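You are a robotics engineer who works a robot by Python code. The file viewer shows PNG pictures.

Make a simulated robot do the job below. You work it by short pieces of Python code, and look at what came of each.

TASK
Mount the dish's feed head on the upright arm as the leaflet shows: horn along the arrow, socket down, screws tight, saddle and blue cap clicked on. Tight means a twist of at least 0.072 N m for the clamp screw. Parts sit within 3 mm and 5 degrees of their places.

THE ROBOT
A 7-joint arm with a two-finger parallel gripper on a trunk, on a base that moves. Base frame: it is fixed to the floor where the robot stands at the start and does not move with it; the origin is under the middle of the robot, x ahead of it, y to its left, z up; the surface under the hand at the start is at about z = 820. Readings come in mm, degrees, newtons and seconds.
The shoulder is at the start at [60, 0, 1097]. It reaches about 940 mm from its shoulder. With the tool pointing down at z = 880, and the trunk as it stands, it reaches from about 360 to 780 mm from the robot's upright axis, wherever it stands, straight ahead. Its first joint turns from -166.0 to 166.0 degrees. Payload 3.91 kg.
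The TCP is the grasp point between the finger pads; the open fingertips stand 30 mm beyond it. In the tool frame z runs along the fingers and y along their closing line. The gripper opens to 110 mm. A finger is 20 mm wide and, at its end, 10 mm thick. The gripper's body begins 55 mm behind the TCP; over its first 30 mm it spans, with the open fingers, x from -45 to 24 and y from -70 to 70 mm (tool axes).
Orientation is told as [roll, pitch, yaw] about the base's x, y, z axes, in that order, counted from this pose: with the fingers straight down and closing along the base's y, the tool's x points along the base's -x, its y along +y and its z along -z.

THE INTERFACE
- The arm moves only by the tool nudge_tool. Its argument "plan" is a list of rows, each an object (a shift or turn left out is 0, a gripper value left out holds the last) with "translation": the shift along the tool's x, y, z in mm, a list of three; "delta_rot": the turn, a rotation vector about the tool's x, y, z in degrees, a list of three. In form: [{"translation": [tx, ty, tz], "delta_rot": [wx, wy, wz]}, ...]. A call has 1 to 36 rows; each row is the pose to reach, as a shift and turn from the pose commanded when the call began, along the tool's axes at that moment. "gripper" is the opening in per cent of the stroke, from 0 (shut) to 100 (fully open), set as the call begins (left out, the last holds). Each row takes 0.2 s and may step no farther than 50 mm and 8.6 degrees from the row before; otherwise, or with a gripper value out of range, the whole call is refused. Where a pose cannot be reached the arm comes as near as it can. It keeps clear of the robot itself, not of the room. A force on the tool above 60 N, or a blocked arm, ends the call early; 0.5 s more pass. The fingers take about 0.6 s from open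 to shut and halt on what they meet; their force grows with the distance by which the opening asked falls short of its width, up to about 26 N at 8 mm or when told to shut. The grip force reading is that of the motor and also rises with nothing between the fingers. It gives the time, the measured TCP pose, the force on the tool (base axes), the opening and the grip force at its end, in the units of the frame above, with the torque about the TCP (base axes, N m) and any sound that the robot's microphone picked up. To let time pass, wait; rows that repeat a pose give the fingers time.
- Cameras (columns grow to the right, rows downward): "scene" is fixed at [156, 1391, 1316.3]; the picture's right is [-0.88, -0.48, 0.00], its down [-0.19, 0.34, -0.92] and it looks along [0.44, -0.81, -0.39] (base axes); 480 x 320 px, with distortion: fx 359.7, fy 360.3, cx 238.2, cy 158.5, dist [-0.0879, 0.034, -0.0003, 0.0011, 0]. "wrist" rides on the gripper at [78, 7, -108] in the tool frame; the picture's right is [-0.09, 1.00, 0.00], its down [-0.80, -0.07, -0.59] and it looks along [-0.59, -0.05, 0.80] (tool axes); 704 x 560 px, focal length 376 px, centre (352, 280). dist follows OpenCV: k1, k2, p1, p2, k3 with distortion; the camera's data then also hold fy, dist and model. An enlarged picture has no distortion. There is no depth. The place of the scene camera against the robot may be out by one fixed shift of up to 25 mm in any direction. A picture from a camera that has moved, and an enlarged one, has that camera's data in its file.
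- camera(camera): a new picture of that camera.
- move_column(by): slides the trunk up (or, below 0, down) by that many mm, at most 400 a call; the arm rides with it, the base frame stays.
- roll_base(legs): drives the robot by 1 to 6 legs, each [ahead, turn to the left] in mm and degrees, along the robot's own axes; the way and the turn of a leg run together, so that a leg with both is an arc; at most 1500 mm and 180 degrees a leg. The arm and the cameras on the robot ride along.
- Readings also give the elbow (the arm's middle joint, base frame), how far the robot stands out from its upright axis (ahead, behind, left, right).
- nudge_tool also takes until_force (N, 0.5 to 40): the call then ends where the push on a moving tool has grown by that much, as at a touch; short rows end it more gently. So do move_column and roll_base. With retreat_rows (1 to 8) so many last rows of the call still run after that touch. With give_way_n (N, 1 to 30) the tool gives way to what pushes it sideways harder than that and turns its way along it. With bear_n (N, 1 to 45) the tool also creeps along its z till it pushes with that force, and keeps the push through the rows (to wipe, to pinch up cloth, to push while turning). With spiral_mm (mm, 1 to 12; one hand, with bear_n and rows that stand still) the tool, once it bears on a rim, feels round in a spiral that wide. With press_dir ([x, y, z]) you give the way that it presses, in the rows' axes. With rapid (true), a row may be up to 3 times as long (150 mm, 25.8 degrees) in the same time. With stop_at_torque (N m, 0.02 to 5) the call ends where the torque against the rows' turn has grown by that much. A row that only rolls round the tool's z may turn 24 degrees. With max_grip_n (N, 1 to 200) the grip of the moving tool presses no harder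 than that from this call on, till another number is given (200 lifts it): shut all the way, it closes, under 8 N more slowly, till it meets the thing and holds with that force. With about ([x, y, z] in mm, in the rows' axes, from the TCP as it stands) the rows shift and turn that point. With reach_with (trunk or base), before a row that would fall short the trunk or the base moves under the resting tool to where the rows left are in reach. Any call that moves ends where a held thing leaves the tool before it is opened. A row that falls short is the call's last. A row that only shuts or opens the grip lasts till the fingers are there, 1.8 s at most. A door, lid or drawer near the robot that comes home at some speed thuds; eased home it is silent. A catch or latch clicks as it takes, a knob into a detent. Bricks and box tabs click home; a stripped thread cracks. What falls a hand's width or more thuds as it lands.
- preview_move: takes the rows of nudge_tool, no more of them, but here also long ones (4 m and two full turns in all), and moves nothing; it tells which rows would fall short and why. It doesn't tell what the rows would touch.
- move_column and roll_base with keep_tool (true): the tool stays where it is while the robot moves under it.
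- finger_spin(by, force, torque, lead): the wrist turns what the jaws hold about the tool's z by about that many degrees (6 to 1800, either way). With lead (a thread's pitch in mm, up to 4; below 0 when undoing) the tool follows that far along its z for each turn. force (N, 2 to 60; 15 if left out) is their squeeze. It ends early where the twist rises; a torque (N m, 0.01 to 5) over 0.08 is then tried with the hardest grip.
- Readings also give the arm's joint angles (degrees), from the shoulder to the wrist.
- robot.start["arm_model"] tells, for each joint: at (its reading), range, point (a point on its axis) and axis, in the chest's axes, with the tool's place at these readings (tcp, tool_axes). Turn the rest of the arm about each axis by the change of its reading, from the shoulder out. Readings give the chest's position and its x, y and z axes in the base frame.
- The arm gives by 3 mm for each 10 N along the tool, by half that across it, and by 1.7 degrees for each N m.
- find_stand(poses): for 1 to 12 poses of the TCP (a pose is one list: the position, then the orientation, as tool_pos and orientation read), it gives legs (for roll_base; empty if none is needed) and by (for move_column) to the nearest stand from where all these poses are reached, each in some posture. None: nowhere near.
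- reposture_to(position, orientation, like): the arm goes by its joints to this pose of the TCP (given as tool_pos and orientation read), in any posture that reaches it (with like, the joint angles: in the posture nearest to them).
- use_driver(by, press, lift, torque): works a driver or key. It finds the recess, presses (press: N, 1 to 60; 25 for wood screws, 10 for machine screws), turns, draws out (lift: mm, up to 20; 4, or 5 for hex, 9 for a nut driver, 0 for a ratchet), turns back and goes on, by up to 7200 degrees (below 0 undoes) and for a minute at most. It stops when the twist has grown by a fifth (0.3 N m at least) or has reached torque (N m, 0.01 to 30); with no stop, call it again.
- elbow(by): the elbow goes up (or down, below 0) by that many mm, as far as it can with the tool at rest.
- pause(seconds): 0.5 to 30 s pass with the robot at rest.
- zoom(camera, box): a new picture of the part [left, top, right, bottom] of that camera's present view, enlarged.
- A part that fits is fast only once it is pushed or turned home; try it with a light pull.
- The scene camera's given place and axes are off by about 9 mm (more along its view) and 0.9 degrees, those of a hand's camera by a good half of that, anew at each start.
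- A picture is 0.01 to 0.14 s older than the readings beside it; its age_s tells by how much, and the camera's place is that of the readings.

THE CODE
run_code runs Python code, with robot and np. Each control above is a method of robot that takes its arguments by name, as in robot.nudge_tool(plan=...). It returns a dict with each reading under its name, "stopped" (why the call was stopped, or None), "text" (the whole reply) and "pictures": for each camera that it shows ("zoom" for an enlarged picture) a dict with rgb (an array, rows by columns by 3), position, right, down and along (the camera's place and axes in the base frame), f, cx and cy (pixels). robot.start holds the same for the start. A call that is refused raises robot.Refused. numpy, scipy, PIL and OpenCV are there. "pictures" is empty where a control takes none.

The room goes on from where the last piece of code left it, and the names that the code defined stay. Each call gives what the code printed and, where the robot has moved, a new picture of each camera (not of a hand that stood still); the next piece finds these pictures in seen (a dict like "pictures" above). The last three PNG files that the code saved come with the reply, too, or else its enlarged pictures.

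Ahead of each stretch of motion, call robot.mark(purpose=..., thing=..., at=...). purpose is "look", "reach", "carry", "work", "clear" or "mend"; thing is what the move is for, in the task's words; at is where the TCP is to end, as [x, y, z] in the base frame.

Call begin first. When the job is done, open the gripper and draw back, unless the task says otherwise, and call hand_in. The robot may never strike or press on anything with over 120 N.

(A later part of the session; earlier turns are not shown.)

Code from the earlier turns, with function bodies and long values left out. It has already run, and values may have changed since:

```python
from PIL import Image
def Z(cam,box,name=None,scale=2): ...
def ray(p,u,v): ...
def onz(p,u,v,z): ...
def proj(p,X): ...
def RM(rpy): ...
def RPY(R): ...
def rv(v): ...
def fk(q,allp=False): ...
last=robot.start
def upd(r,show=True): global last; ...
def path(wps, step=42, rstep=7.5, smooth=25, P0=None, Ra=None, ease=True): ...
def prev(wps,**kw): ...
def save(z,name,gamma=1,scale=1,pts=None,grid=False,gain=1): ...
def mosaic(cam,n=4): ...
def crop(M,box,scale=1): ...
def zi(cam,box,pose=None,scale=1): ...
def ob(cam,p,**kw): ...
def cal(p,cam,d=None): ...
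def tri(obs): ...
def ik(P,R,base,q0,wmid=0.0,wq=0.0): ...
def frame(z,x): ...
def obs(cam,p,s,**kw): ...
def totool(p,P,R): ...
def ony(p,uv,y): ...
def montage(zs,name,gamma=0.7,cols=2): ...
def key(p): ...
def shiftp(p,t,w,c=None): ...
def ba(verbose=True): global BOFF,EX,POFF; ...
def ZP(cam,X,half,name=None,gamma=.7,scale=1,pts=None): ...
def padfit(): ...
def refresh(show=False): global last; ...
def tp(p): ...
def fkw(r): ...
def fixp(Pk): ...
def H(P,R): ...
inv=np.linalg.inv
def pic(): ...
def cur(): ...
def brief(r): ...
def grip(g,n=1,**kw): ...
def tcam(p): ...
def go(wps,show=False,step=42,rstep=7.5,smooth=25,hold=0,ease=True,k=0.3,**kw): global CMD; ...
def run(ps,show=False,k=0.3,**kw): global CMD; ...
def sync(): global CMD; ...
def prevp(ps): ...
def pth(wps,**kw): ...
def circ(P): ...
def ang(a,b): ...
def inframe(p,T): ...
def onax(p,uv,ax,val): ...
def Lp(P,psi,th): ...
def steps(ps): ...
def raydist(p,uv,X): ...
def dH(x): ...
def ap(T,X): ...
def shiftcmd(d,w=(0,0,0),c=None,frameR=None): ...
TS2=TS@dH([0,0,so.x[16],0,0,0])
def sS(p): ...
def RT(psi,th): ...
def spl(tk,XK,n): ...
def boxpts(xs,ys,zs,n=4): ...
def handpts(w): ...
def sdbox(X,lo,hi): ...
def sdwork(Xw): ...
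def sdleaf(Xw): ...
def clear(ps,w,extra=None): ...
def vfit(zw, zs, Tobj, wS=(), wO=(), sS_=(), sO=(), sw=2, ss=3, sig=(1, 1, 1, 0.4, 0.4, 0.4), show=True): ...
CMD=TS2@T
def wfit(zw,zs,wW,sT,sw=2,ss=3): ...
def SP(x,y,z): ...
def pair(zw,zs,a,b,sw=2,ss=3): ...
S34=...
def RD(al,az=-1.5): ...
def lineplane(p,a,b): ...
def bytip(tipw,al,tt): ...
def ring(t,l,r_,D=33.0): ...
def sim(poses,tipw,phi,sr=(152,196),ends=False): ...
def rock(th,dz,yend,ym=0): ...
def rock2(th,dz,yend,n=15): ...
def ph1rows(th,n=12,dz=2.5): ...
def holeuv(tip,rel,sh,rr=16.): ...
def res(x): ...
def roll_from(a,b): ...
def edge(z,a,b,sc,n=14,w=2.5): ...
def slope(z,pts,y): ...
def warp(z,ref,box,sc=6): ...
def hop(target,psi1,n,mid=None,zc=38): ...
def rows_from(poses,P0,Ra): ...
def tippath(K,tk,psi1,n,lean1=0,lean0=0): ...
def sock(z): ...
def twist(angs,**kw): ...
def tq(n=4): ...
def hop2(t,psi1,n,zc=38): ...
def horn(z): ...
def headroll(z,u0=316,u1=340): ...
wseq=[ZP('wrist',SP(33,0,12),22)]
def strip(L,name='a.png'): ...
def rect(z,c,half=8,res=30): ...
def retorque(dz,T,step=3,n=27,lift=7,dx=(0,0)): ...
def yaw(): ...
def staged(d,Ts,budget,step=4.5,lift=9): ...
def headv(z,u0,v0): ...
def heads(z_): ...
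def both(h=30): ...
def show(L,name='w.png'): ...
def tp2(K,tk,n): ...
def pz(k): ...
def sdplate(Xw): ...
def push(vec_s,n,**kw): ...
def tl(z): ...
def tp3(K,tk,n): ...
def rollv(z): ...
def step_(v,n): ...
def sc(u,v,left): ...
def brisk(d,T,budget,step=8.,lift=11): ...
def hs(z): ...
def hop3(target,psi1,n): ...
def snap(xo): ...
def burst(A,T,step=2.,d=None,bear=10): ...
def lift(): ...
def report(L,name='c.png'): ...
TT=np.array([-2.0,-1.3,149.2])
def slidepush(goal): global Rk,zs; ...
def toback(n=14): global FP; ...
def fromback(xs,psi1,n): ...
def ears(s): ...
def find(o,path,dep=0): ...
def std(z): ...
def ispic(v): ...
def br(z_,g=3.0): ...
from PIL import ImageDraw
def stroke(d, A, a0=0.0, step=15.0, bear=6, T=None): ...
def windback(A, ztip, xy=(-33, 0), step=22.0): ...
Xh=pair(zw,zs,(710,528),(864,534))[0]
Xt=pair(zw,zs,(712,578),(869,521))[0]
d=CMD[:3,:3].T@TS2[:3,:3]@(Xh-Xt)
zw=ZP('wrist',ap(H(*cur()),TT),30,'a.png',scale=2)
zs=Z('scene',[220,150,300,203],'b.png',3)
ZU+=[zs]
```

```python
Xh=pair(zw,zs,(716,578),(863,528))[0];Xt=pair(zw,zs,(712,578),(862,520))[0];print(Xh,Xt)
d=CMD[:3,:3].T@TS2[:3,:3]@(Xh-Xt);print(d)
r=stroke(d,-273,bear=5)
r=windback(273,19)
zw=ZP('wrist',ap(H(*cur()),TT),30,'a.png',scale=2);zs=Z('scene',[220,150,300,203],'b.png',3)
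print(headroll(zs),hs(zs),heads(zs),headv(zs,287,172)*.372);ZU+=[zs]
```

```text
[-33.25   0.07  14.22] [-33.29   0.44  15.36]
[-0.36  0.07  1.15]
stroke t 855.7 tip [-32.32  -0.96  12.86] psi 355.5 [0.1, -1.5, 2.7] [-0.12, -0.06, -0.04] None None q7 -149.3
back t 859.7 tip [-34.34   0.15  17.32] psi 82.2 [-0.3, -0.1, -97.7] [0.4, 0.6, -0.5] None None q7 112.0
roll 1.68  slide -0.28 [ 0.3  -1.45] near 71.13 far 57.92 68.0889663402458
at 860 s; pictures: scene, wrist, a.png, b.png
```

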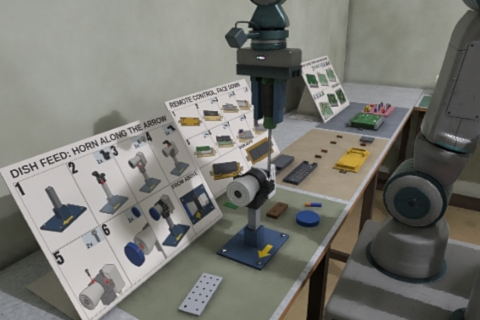

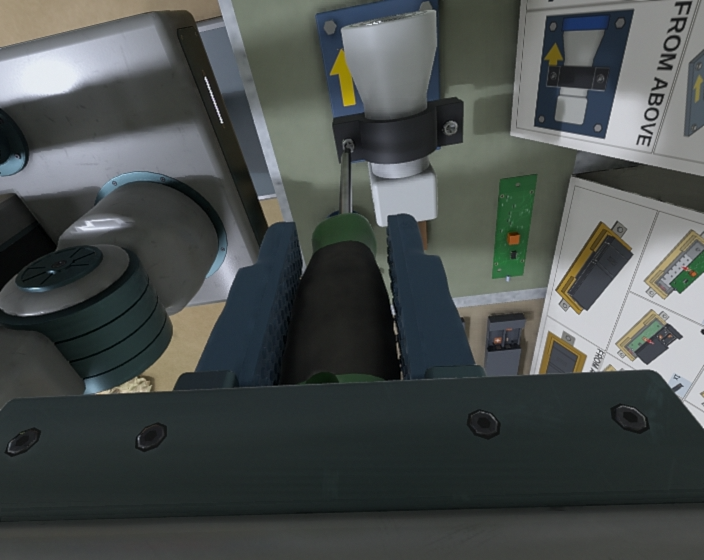

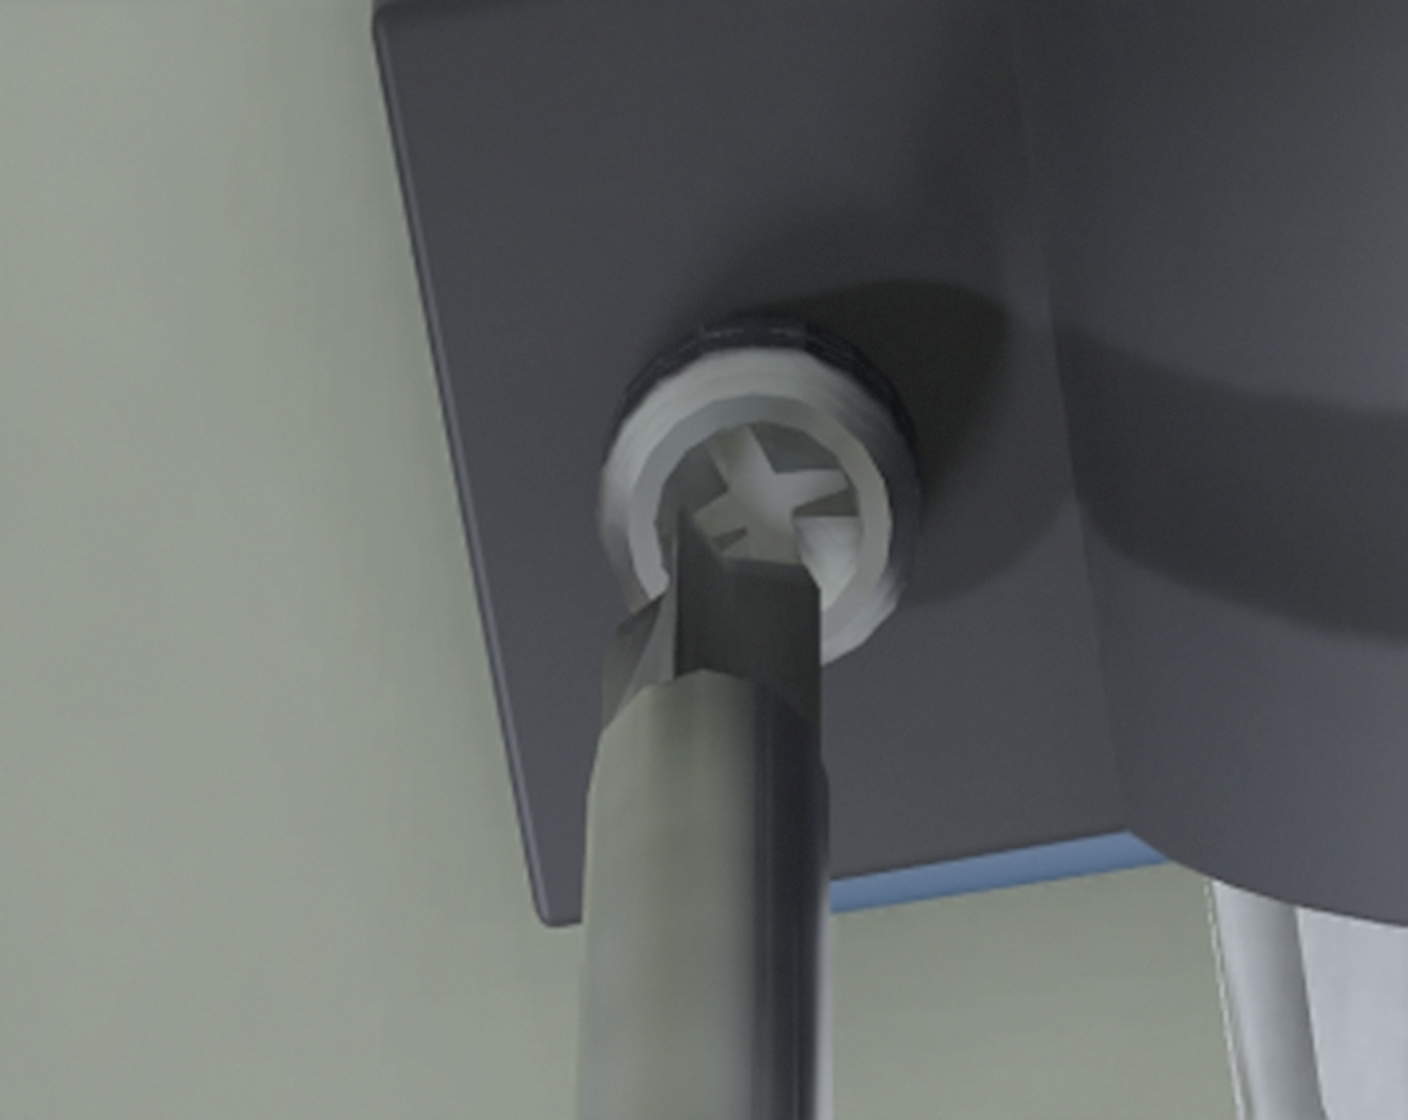

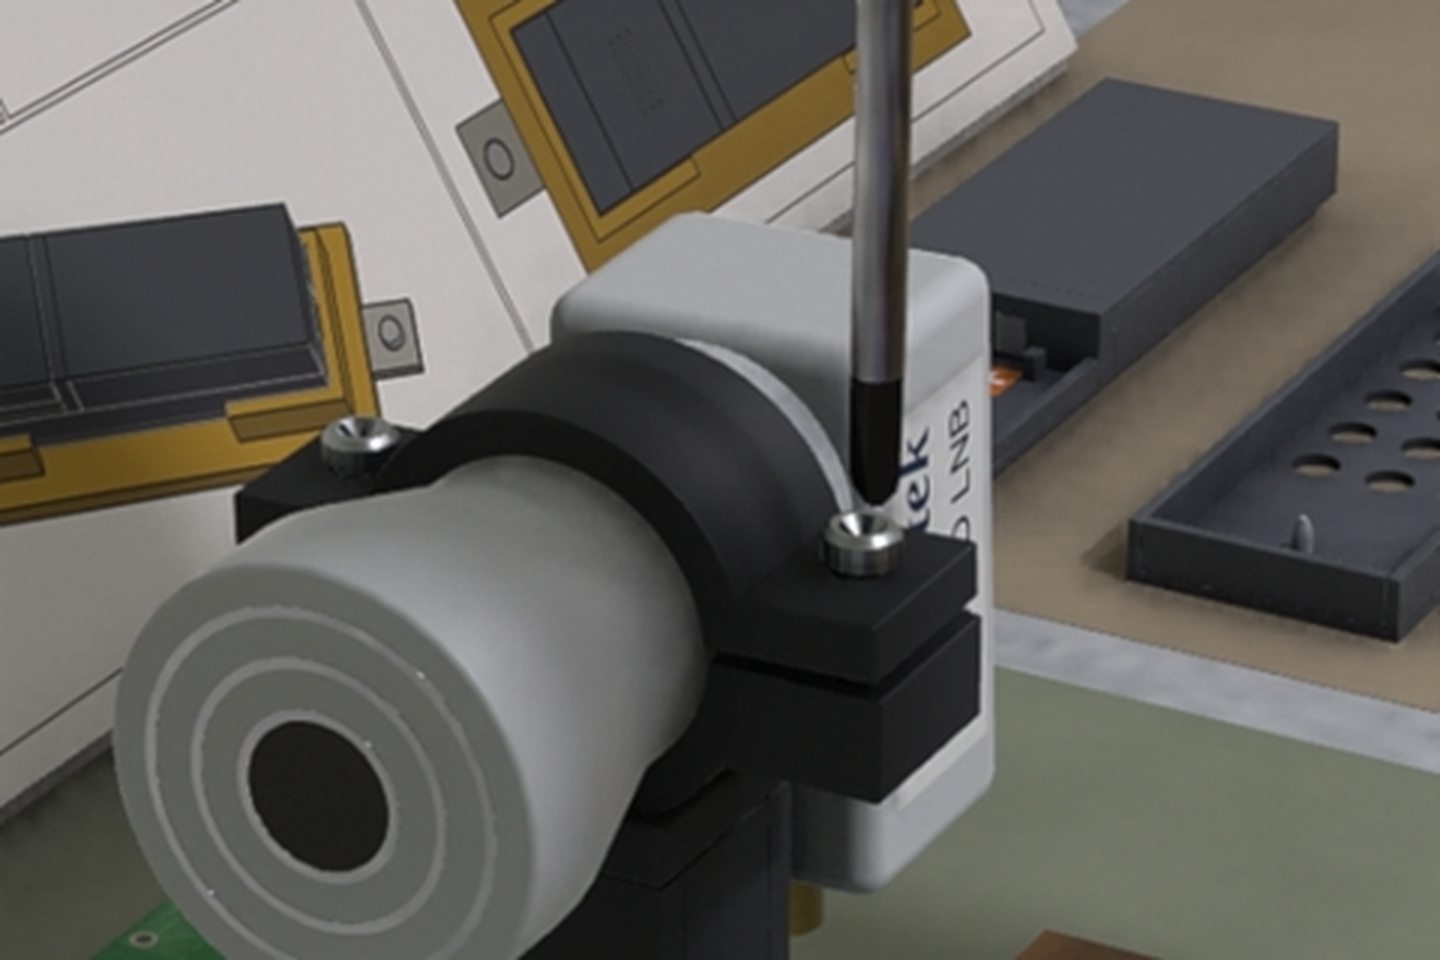

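```python
Xh=pair(zw,zs,(760,527),(863,522))[0];Xt=pair(zw,zs,(712,578),(876,504))[0];print(Xh,Xt)
d=CMD[:3,:3].T@TS2[:3,:3]@(Xh-Xt);print(d)
r=stroke(d,-280,bear=4)
zw=ZP('wrist',ap(H(*cur()),TT),30,'a.png',scale=1);zs=Z('scene',[220,150,300,203],'b.png',3)
print(headroll(zs),hs(zs),headv(zs,287,171)*.372);ZU+=[zs]
print('far at start',headv(S34,119,133)*.385)
```

```text
[-32.96  -0.08  14.78] [-34.34  -0.52  17.14]
[0.55 1.34 2.36]
stroke t 864.7 tip [-32.48  -0.14  11.7 ] psi 2.5 [-0.2, -1.2, 3.5] [-0.11, 0.0, -0.03] None None q7 -156.6
roll 1.96  slide -0.34 [ 0.3  -1.45] 67.80143739436707
far at start 54.83951293492251
at 865 s; pictures: scene, wrist, a.png, b.png
```

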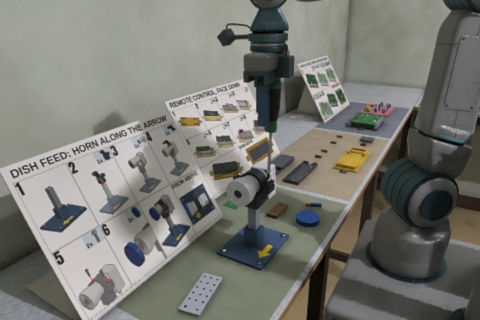

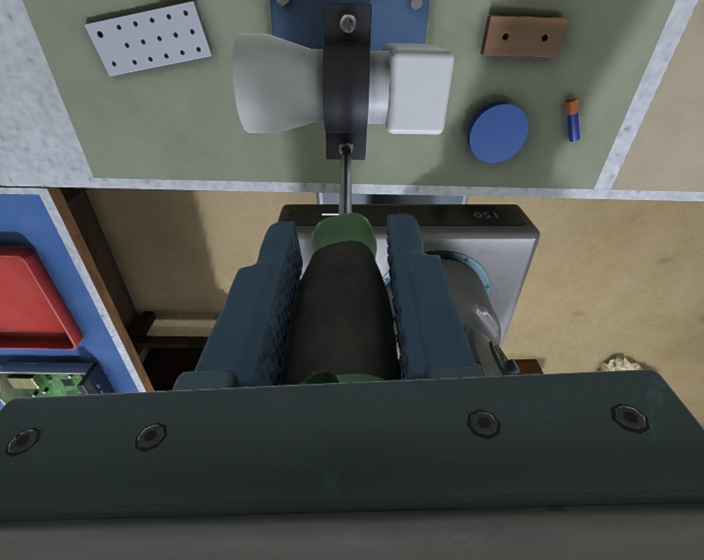

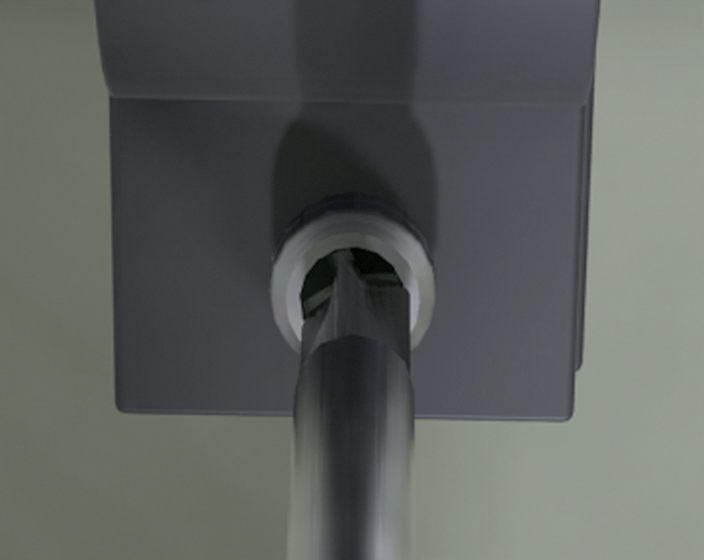

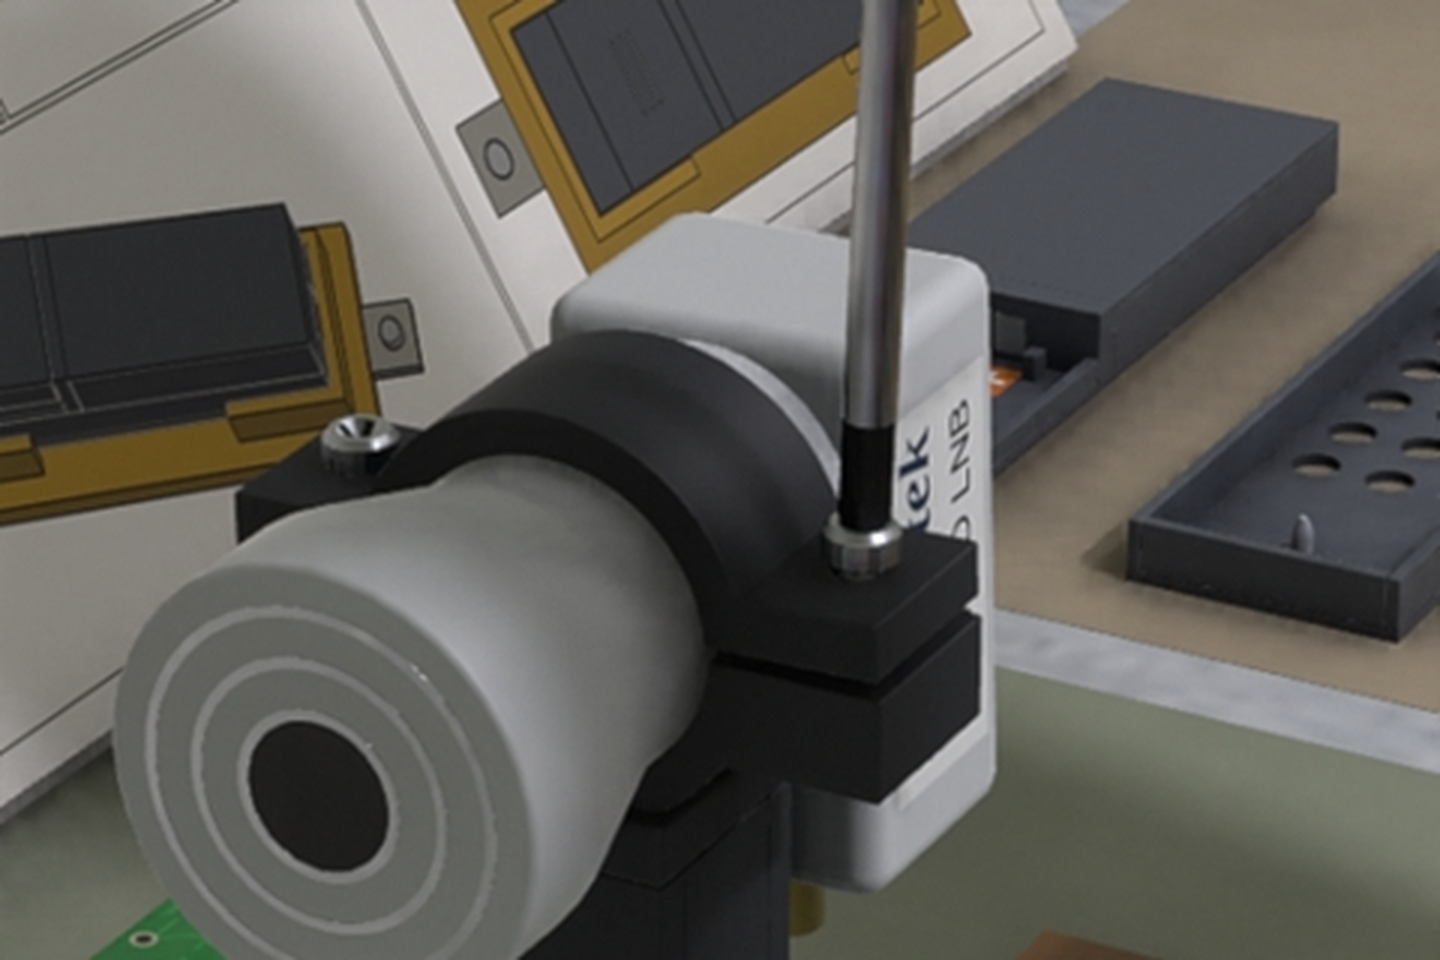

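```python
r=windback(273,19.5)
zw=ZP('wrist',ap(H(*cur()),TT),30,'a.png',scale=2);zs=Z('scene',[220,150,300,203],'b.png',3)
print(headroll(zs),hs(zs),heads(zs),headv(zs,287,170)*.372);ZU+=[zs]
```

```text
back t 871.4 tip [-32.33   1.69  19.59] psi 89.1 [-0.2, -0.1, -90.7] [0.2, 0.3, -0.9] None None q7 105.2
roll 2.06  slide -0.34 [ 0.3  -1.45] near 70.75 far 57.91 67.8131144767972
at 871 s; pictures: scene, wrist, a.png, b.png
```

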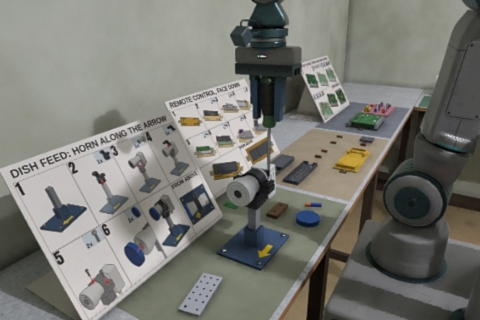

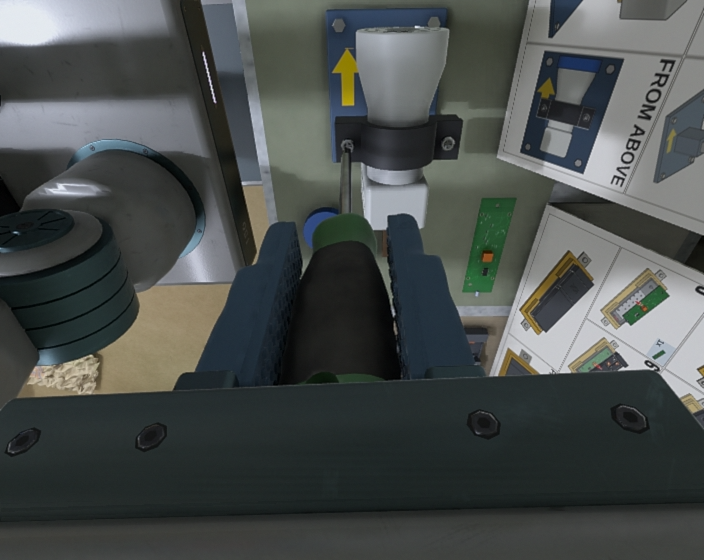

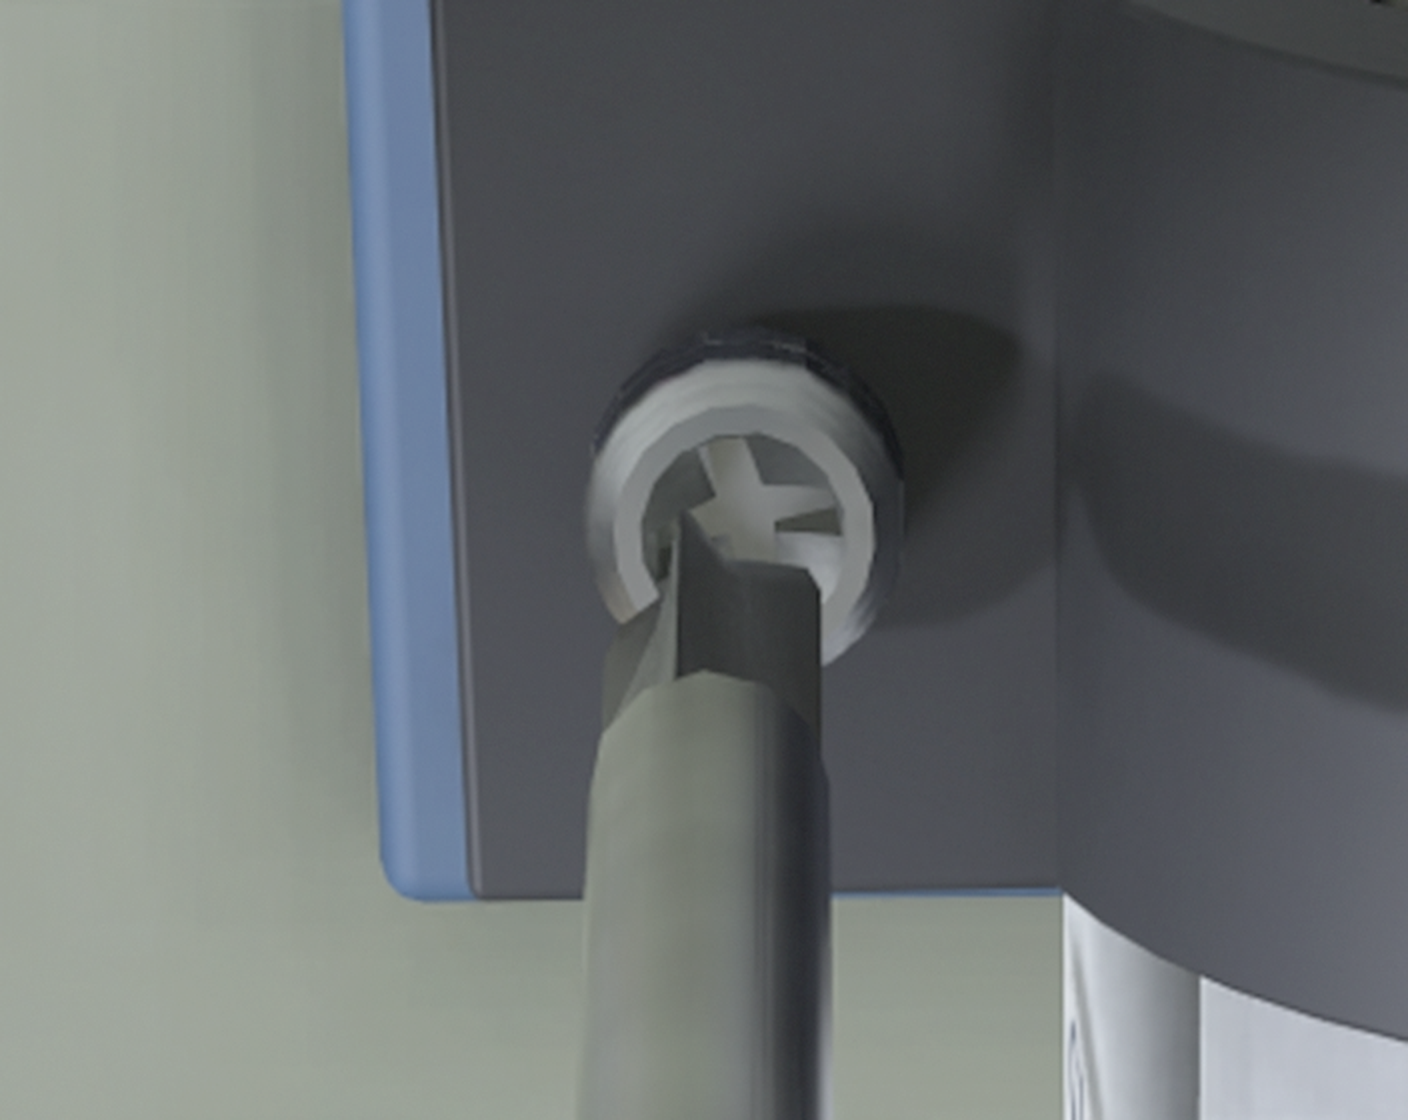

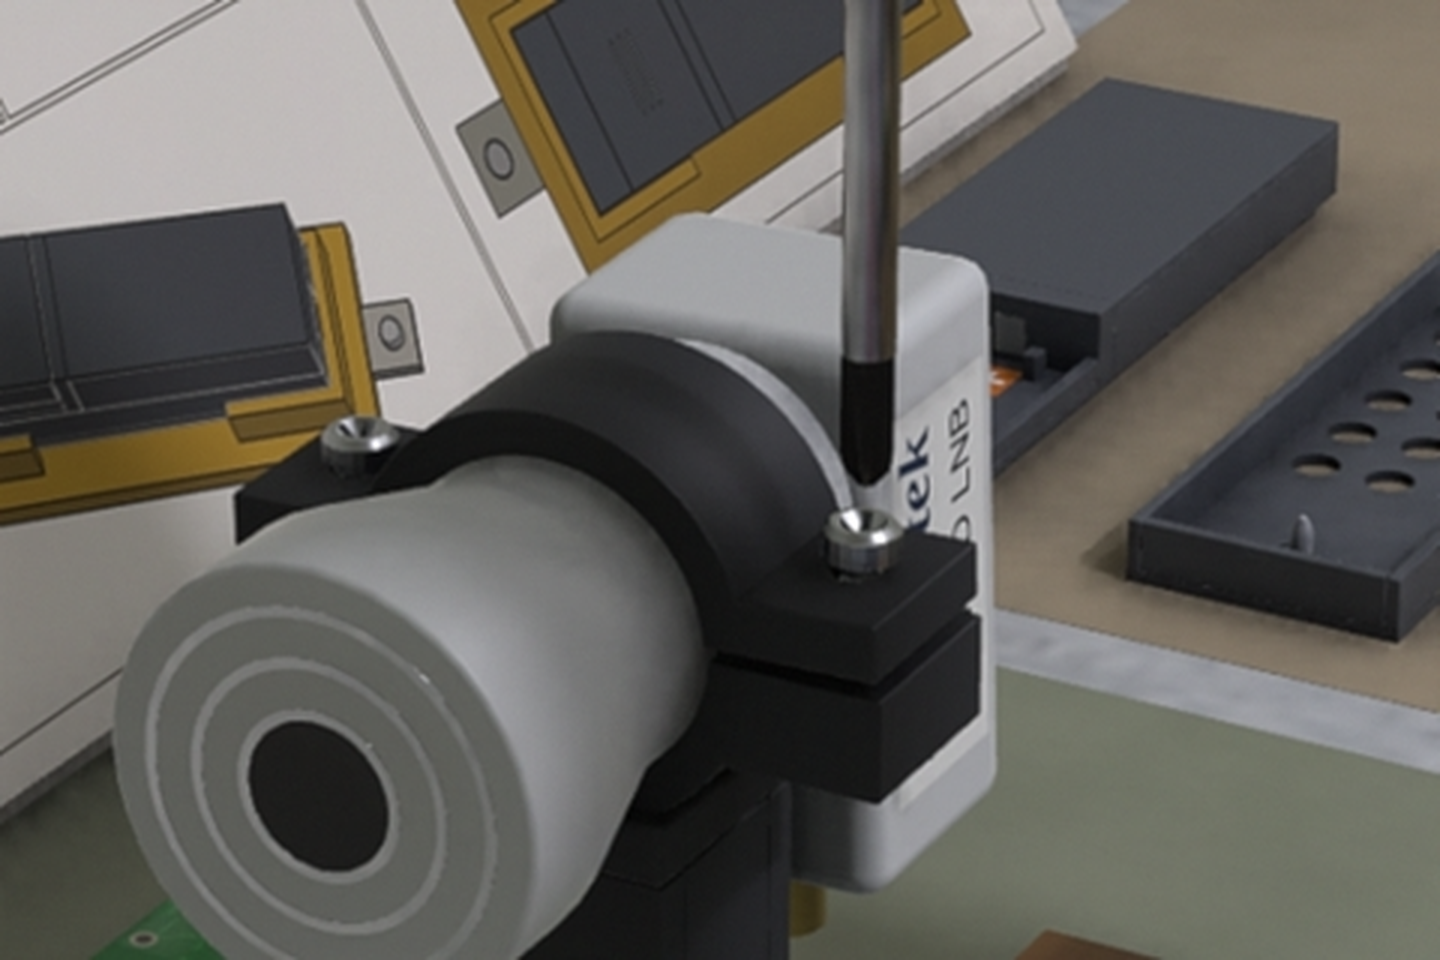

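```python
Xh=pair(zw,zs,(743,536),(863,520))[0];Xt=pair(zw,zs,(712,578),(867,484))[0];print(Xh,Xt)
d=CMD[:3,:3].T@TS2[:3,:3]@(Xh-Xt);print(d)
r=stroke(d,-262,bear=4)
z0=Z('scene',[220,150,300,203]);print(headv(z0,287,170)*.372)
Rk=cur()[1].T@TS2[:3,:3]
rows=[dict(translation=(Rk@np.array(v)).tolist(),delta_rot=[0,0,0]) for v in ([0,1,.6],[0,1.5,1.5],[0,1.5,2.6],[0,1.5,3.7],[0,1.5,4.4])]
r=upd(robot.nudge_tool(plan=rows),False);brief(r);print(ap(inv(TS2),ap(H(*cur()),TT)))
zw=ZP('wrist',ap(H(*cur()),TT),30,'a.png',scale=1);zs=Z('scene',[220,150,300,203])
print(headroll(zs),hs(zs))
def crops(L,name='b.png',box=(200,130,350,270),k=5):
    Image.fromarray(np.hstack([br(z_,2.2)[box[1]:box[3],box[0]:box[2]] for z_ in L])).resize(((box[2]-box[0])*k*len(L),(box[3]-box[1])*k),Image.BICUBIC).save(name)
crops([z0,zs])
```

```text
[-32.19   0.21  14.8 ] [-32.9    0.63  19.58]
[-0.44  0.71  4.78]
stroke t 876.3 tip [-33.14  -1.05  11.19] psi 351.7 [-0.1, -0.2, 4.0] [-0.05, 0.0, -0.02] None None q7 -146.8
67.79383997685575
t 878.0 pos [ 442.3   775.1  1144.33] ori [11.89  0.14 81.87] F [-0.4, -0.1, -1.0] T [-0.01, 0.05, 0.01] w 32.9 g 26.0 stop None {}
[-33.18   0.79  16.46]
roll 2.46  slide -0.35 [ 0.41 -1.58]
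at 878 s; pictures: scene, wrist, a.png, b.png
```

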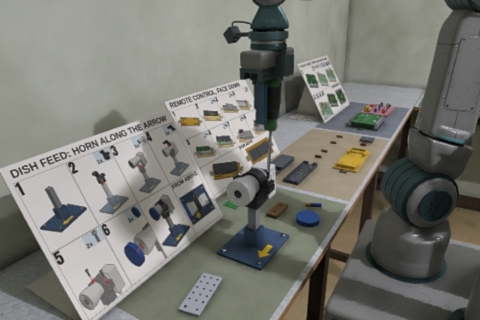

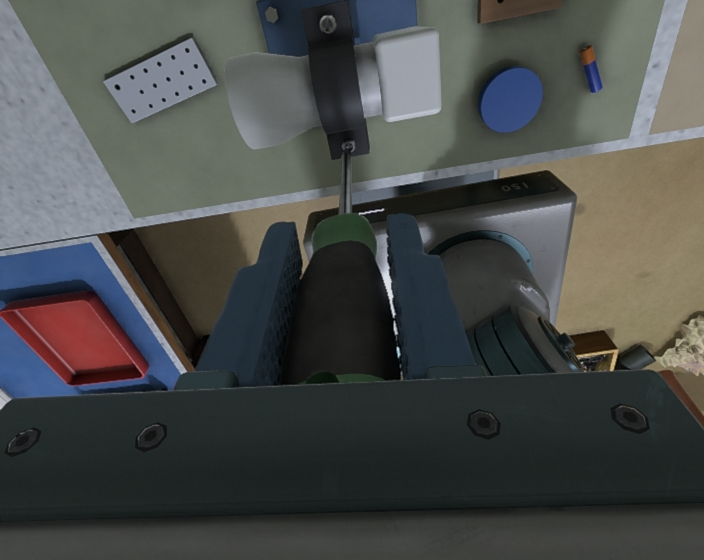

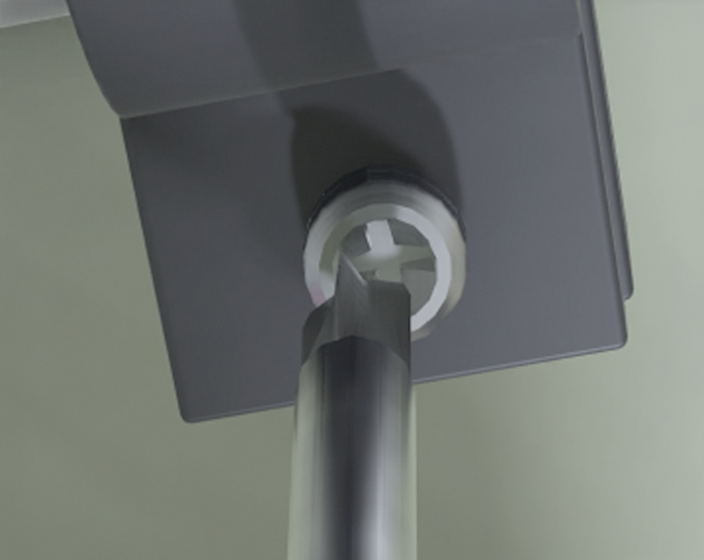

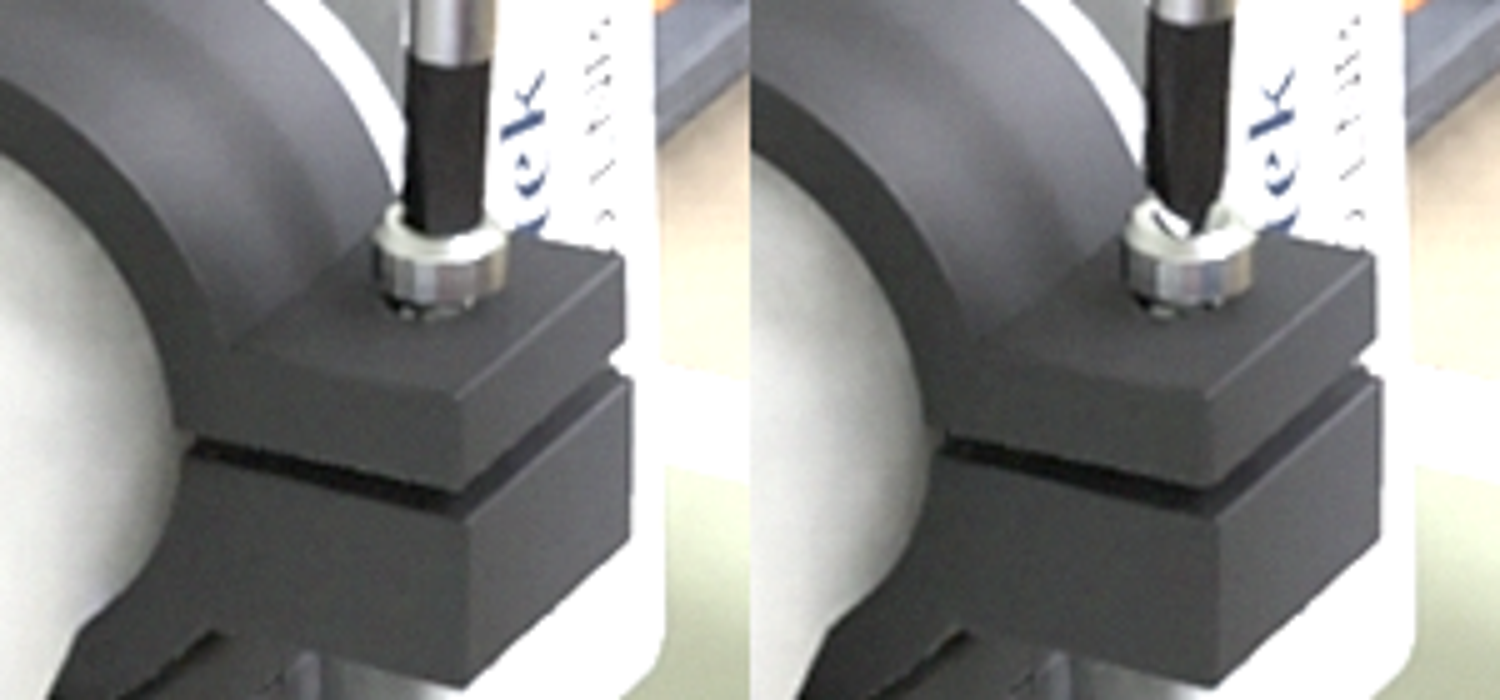

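```python
names=['Z34','Z35','Z38d','zz','za','zw2','zw0','zf1','zf','zf5','zc']
T_=[]
for nm in names:
    p=globals()[nm]
    for x_ in (33,-33):
        I=Image.fromarray(rect(p,[x_,0,13.5],half=9,res=12));ImageDraw.Draw(I).text((2,2),nm+(' far' if x_>0 else ' near'),fill=(255,0,0));T_.append(np.array(I))
for i,p in enumerate(wseq):
    I=Image.fromarray(rect(p,[-33,0,13.5],half=9,res=12));ImageDraw.Draw(I).text((2,2),'wseq%d'%i,fill=(255,0,0));T_.append(np.array(I))
T_=[t for t in T_ if t.mean()>15];T_+=[0*T_[0]]*(-len(T_)%7)
Image.fromarray(np.vstack([np.hstack(T_[i:i+7]) for i in range(0,len(T_),7)])).save('a.png')
T_=[]
for nm in ['b1','b2','b3','b4','b5','b6','b7','B0']+['B%d'%i for i in range(3,21)]:
    p=globals()[nm];col=[]
    for j,x_ in enumerate((-33,33)):
        I=Image.fromarray(rect(p[j],[x_,0,12],half=7,res=12));ImageDraw.Draw(I).text((2,2),nm+' '+str(np.round(p[j]['position'])),fill=(255,0,0));col.append(np.array(I))
    T_.append(np.vstack(col))
T_+=[0*T_[0]]*(-len(T_)%9)
Image.fromarray(np.vstack([np.hstack(T_[i:i+9]) for i in range(0,len(T_),9)])).save('b.png')
```

```text
at 878 s; pictures: a.png, b.png
```

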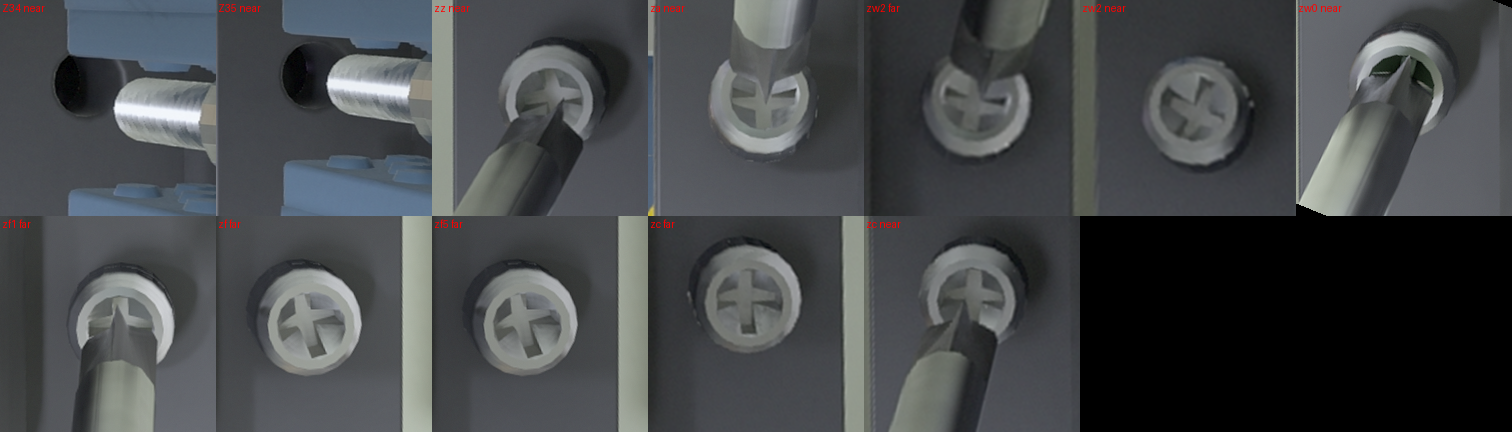

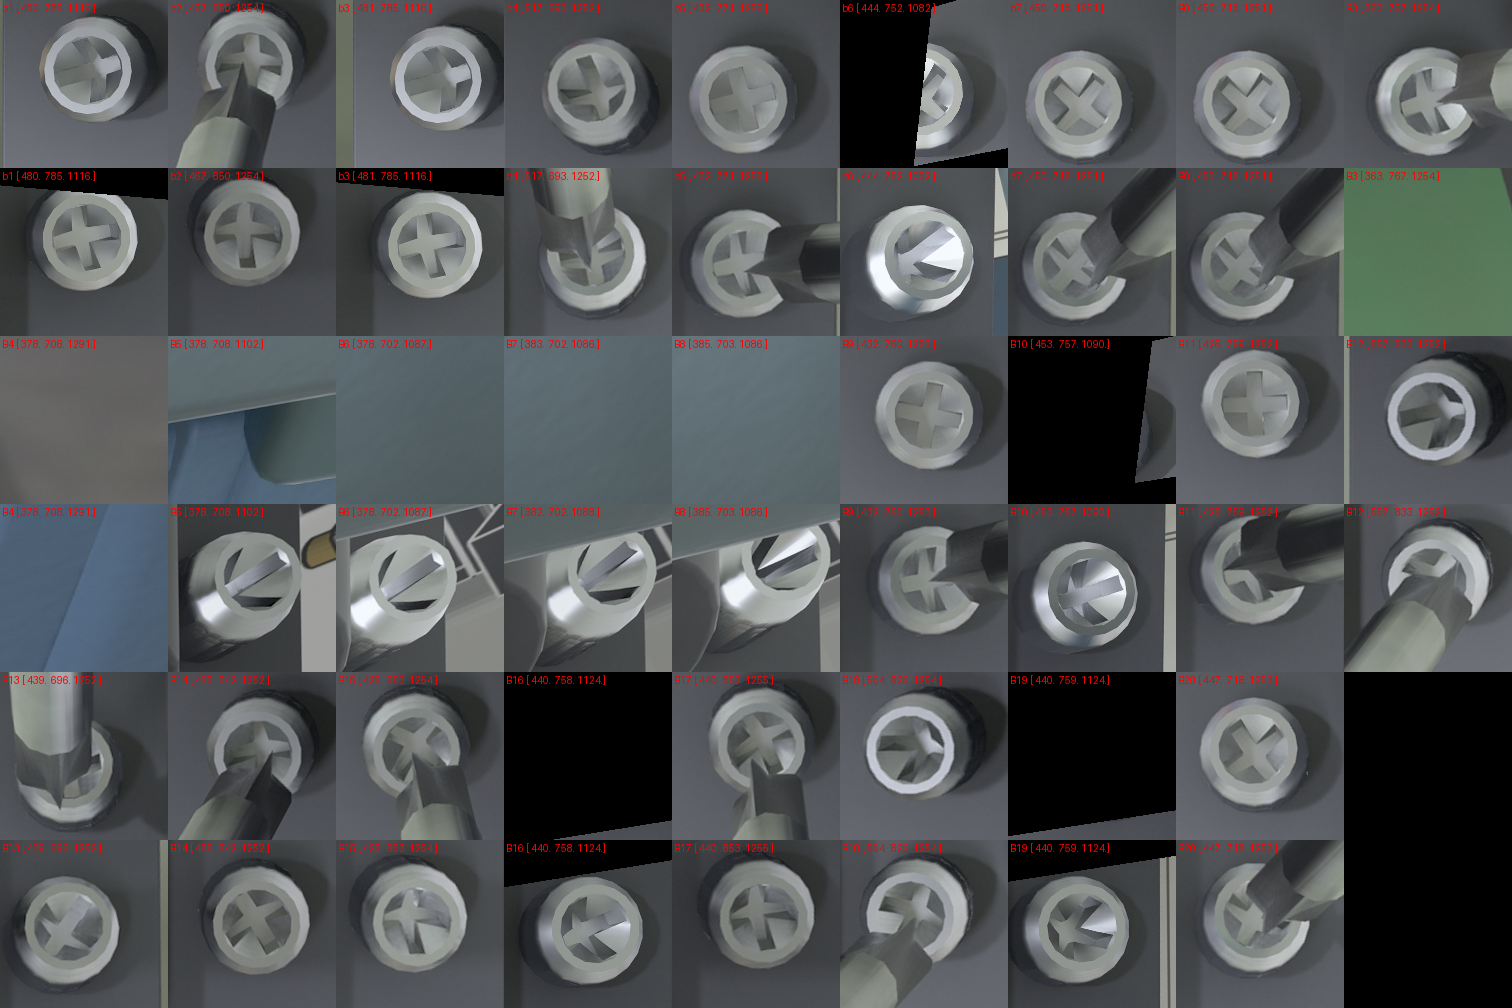

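```python
robot.mark(purpose='mend',thing='clamp screw',at=[float(v) for v in SP(-33,0,163)])
Rk=cur()[1].T@TS2[:3,:3];d=Rk@np.array([0.2,-1.7,-1.0])
rows=[dict(translation=[float(d[0]),float(d[1]),float(t)],delta_rot=[0,0,3.]) for t in (.3,2,4,4,4)]
r=upd(robot.nudge_tool(plan=rows,about=[float(v) for v in TT],bear_n=3),False);brief(r);print(ap(inv(TS2),ap(H(*cur()),TT)))
z0=Z('scene',[220,150,300,203])
Rk=cur()[1].T@TS2[:3,:3]
rows=[dict(translation=(Rk@np.array(v)).tolist(),delta_rot=[0,0,0]) for v in ([0,1.8,.3],[0,3.3,.8],[0,3.3,1.5],[0,3.3,2.2],[0,3.3,2.7])]
r=upd(robot.nudge_tool(plan=rows),False);brief(r);print(ap(inv(TS2),ap(H(*cur()),TT)))
zw=ZP('wrist',ap(H(*cur()),TT),30,'a.png',scale=1);zs=Z('scene',[220,150,300,203])
print(headroll(zs),hs(zs));crops([z0,zs])
```

```text
t 879.2 pos [ 442.58  774.69 1140.5 ] ori [11.94  0.06 78.57] F [0.1, -0.1, 2.2] T [-0.03, 0.0, 0.02] w 32.9 g 26.1 stop None {'mean force': [-0.01, -0.35, 6.0]}
[-33.     0.82  12.62]
t 880.8 pos [ 443.6   775.76 1139.19] ori [11.69  0.68 78.64] F [0.6, -1.8, -0.5] T [-0.35, -0.04, 0.02] w 32.9 g 25.8 stop None {}
[-31.65   0.25  11.31]
roll 2.62  slide -0.43 [ 0.42 -1.54]
at 881 s; pictures: scene, wrist, a.png, b.png
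```

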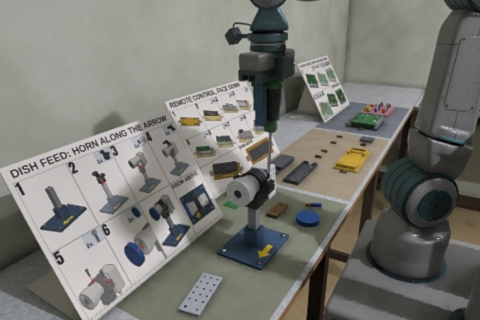

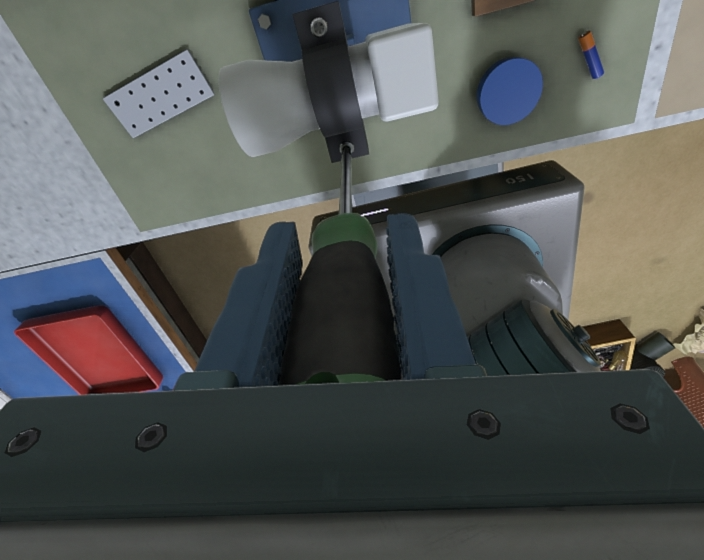

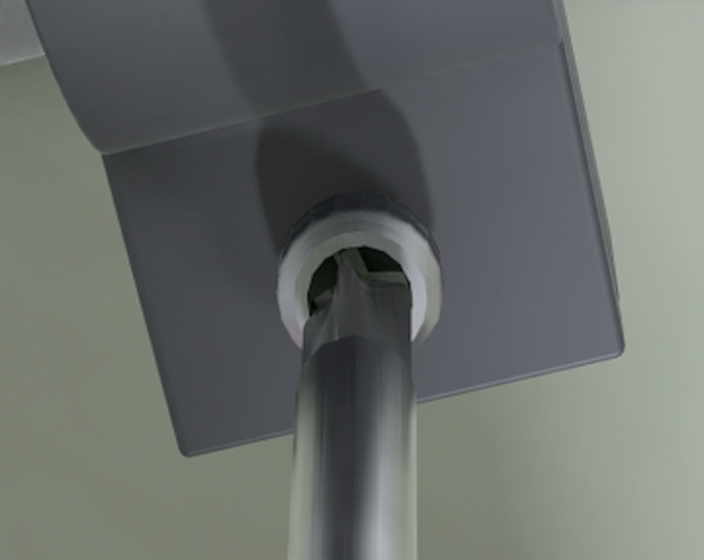

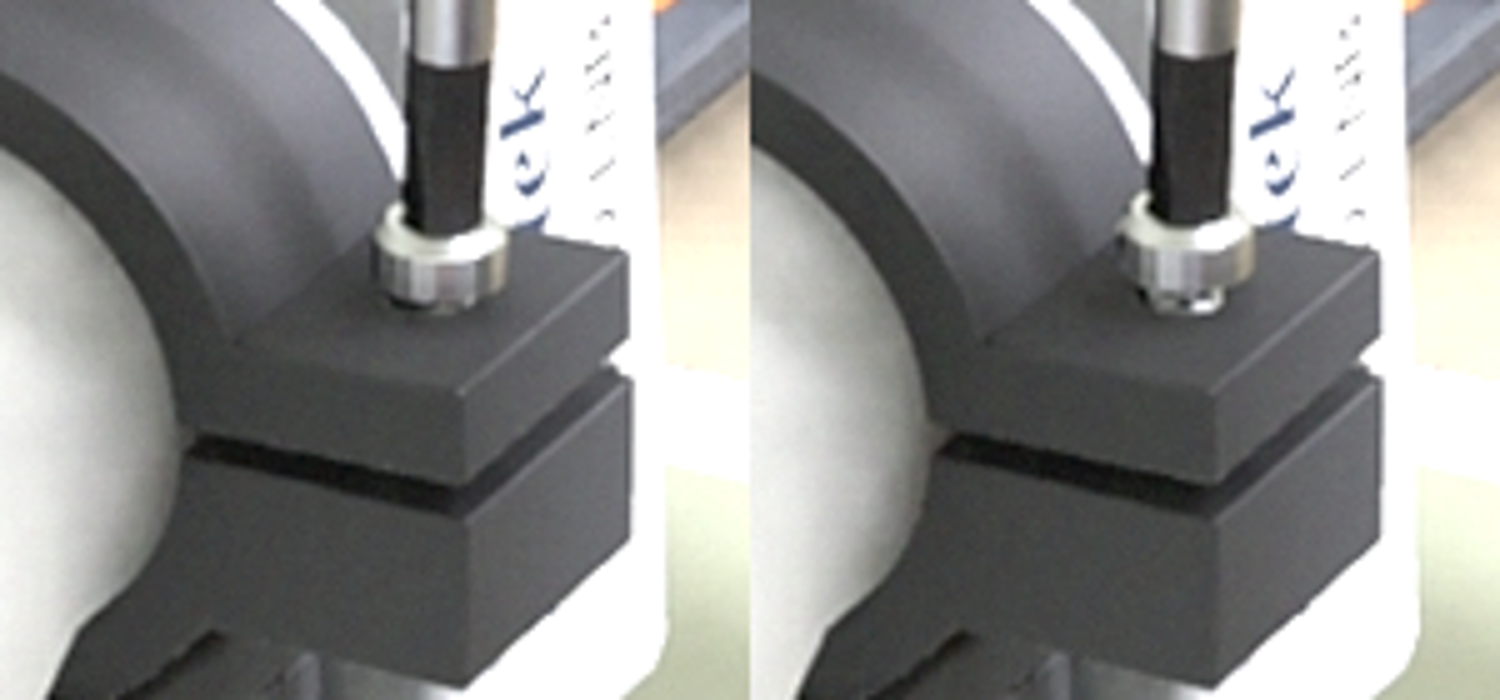

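```python
Rk=cur()[1].T@TS2[:3,:3]
rows=[dict(translation=(Rk@np.array(v)).tolist(),delta_rot=[0,0,0]) for v in ([0,.1,.6],[0,.2,1.4],[0,.3,2.2],[0,.3,3.0])]
r=upd(robot.nudge_tool(plan=rows),False);brief(r);print(ap(inv(TS2),ap(H(*cur()),TT)))
z0=zs;zw=ZP('wrist',ap(H(*cur()),TT),30,'a.png',scale=1);zs=Z('scene',[220,150,300,203])
print(headroll(zs),hs(zs));crops([z0,zs])
```

```text
t 881.9 pos [ 442.53  778.69 1145.58] ori [11.85  0.05 78.65] F [0.4, 0.0, -1.1] T [0.02, -0.01, 0.03] w 32.8 g 26.2 stop None {}
[-33.08   4.81  17.71]
roll 2.68  slide -0.45 [ 0.44 -1.58]
at 882 s; pictures: scene, wrist, a.png, b.png
```

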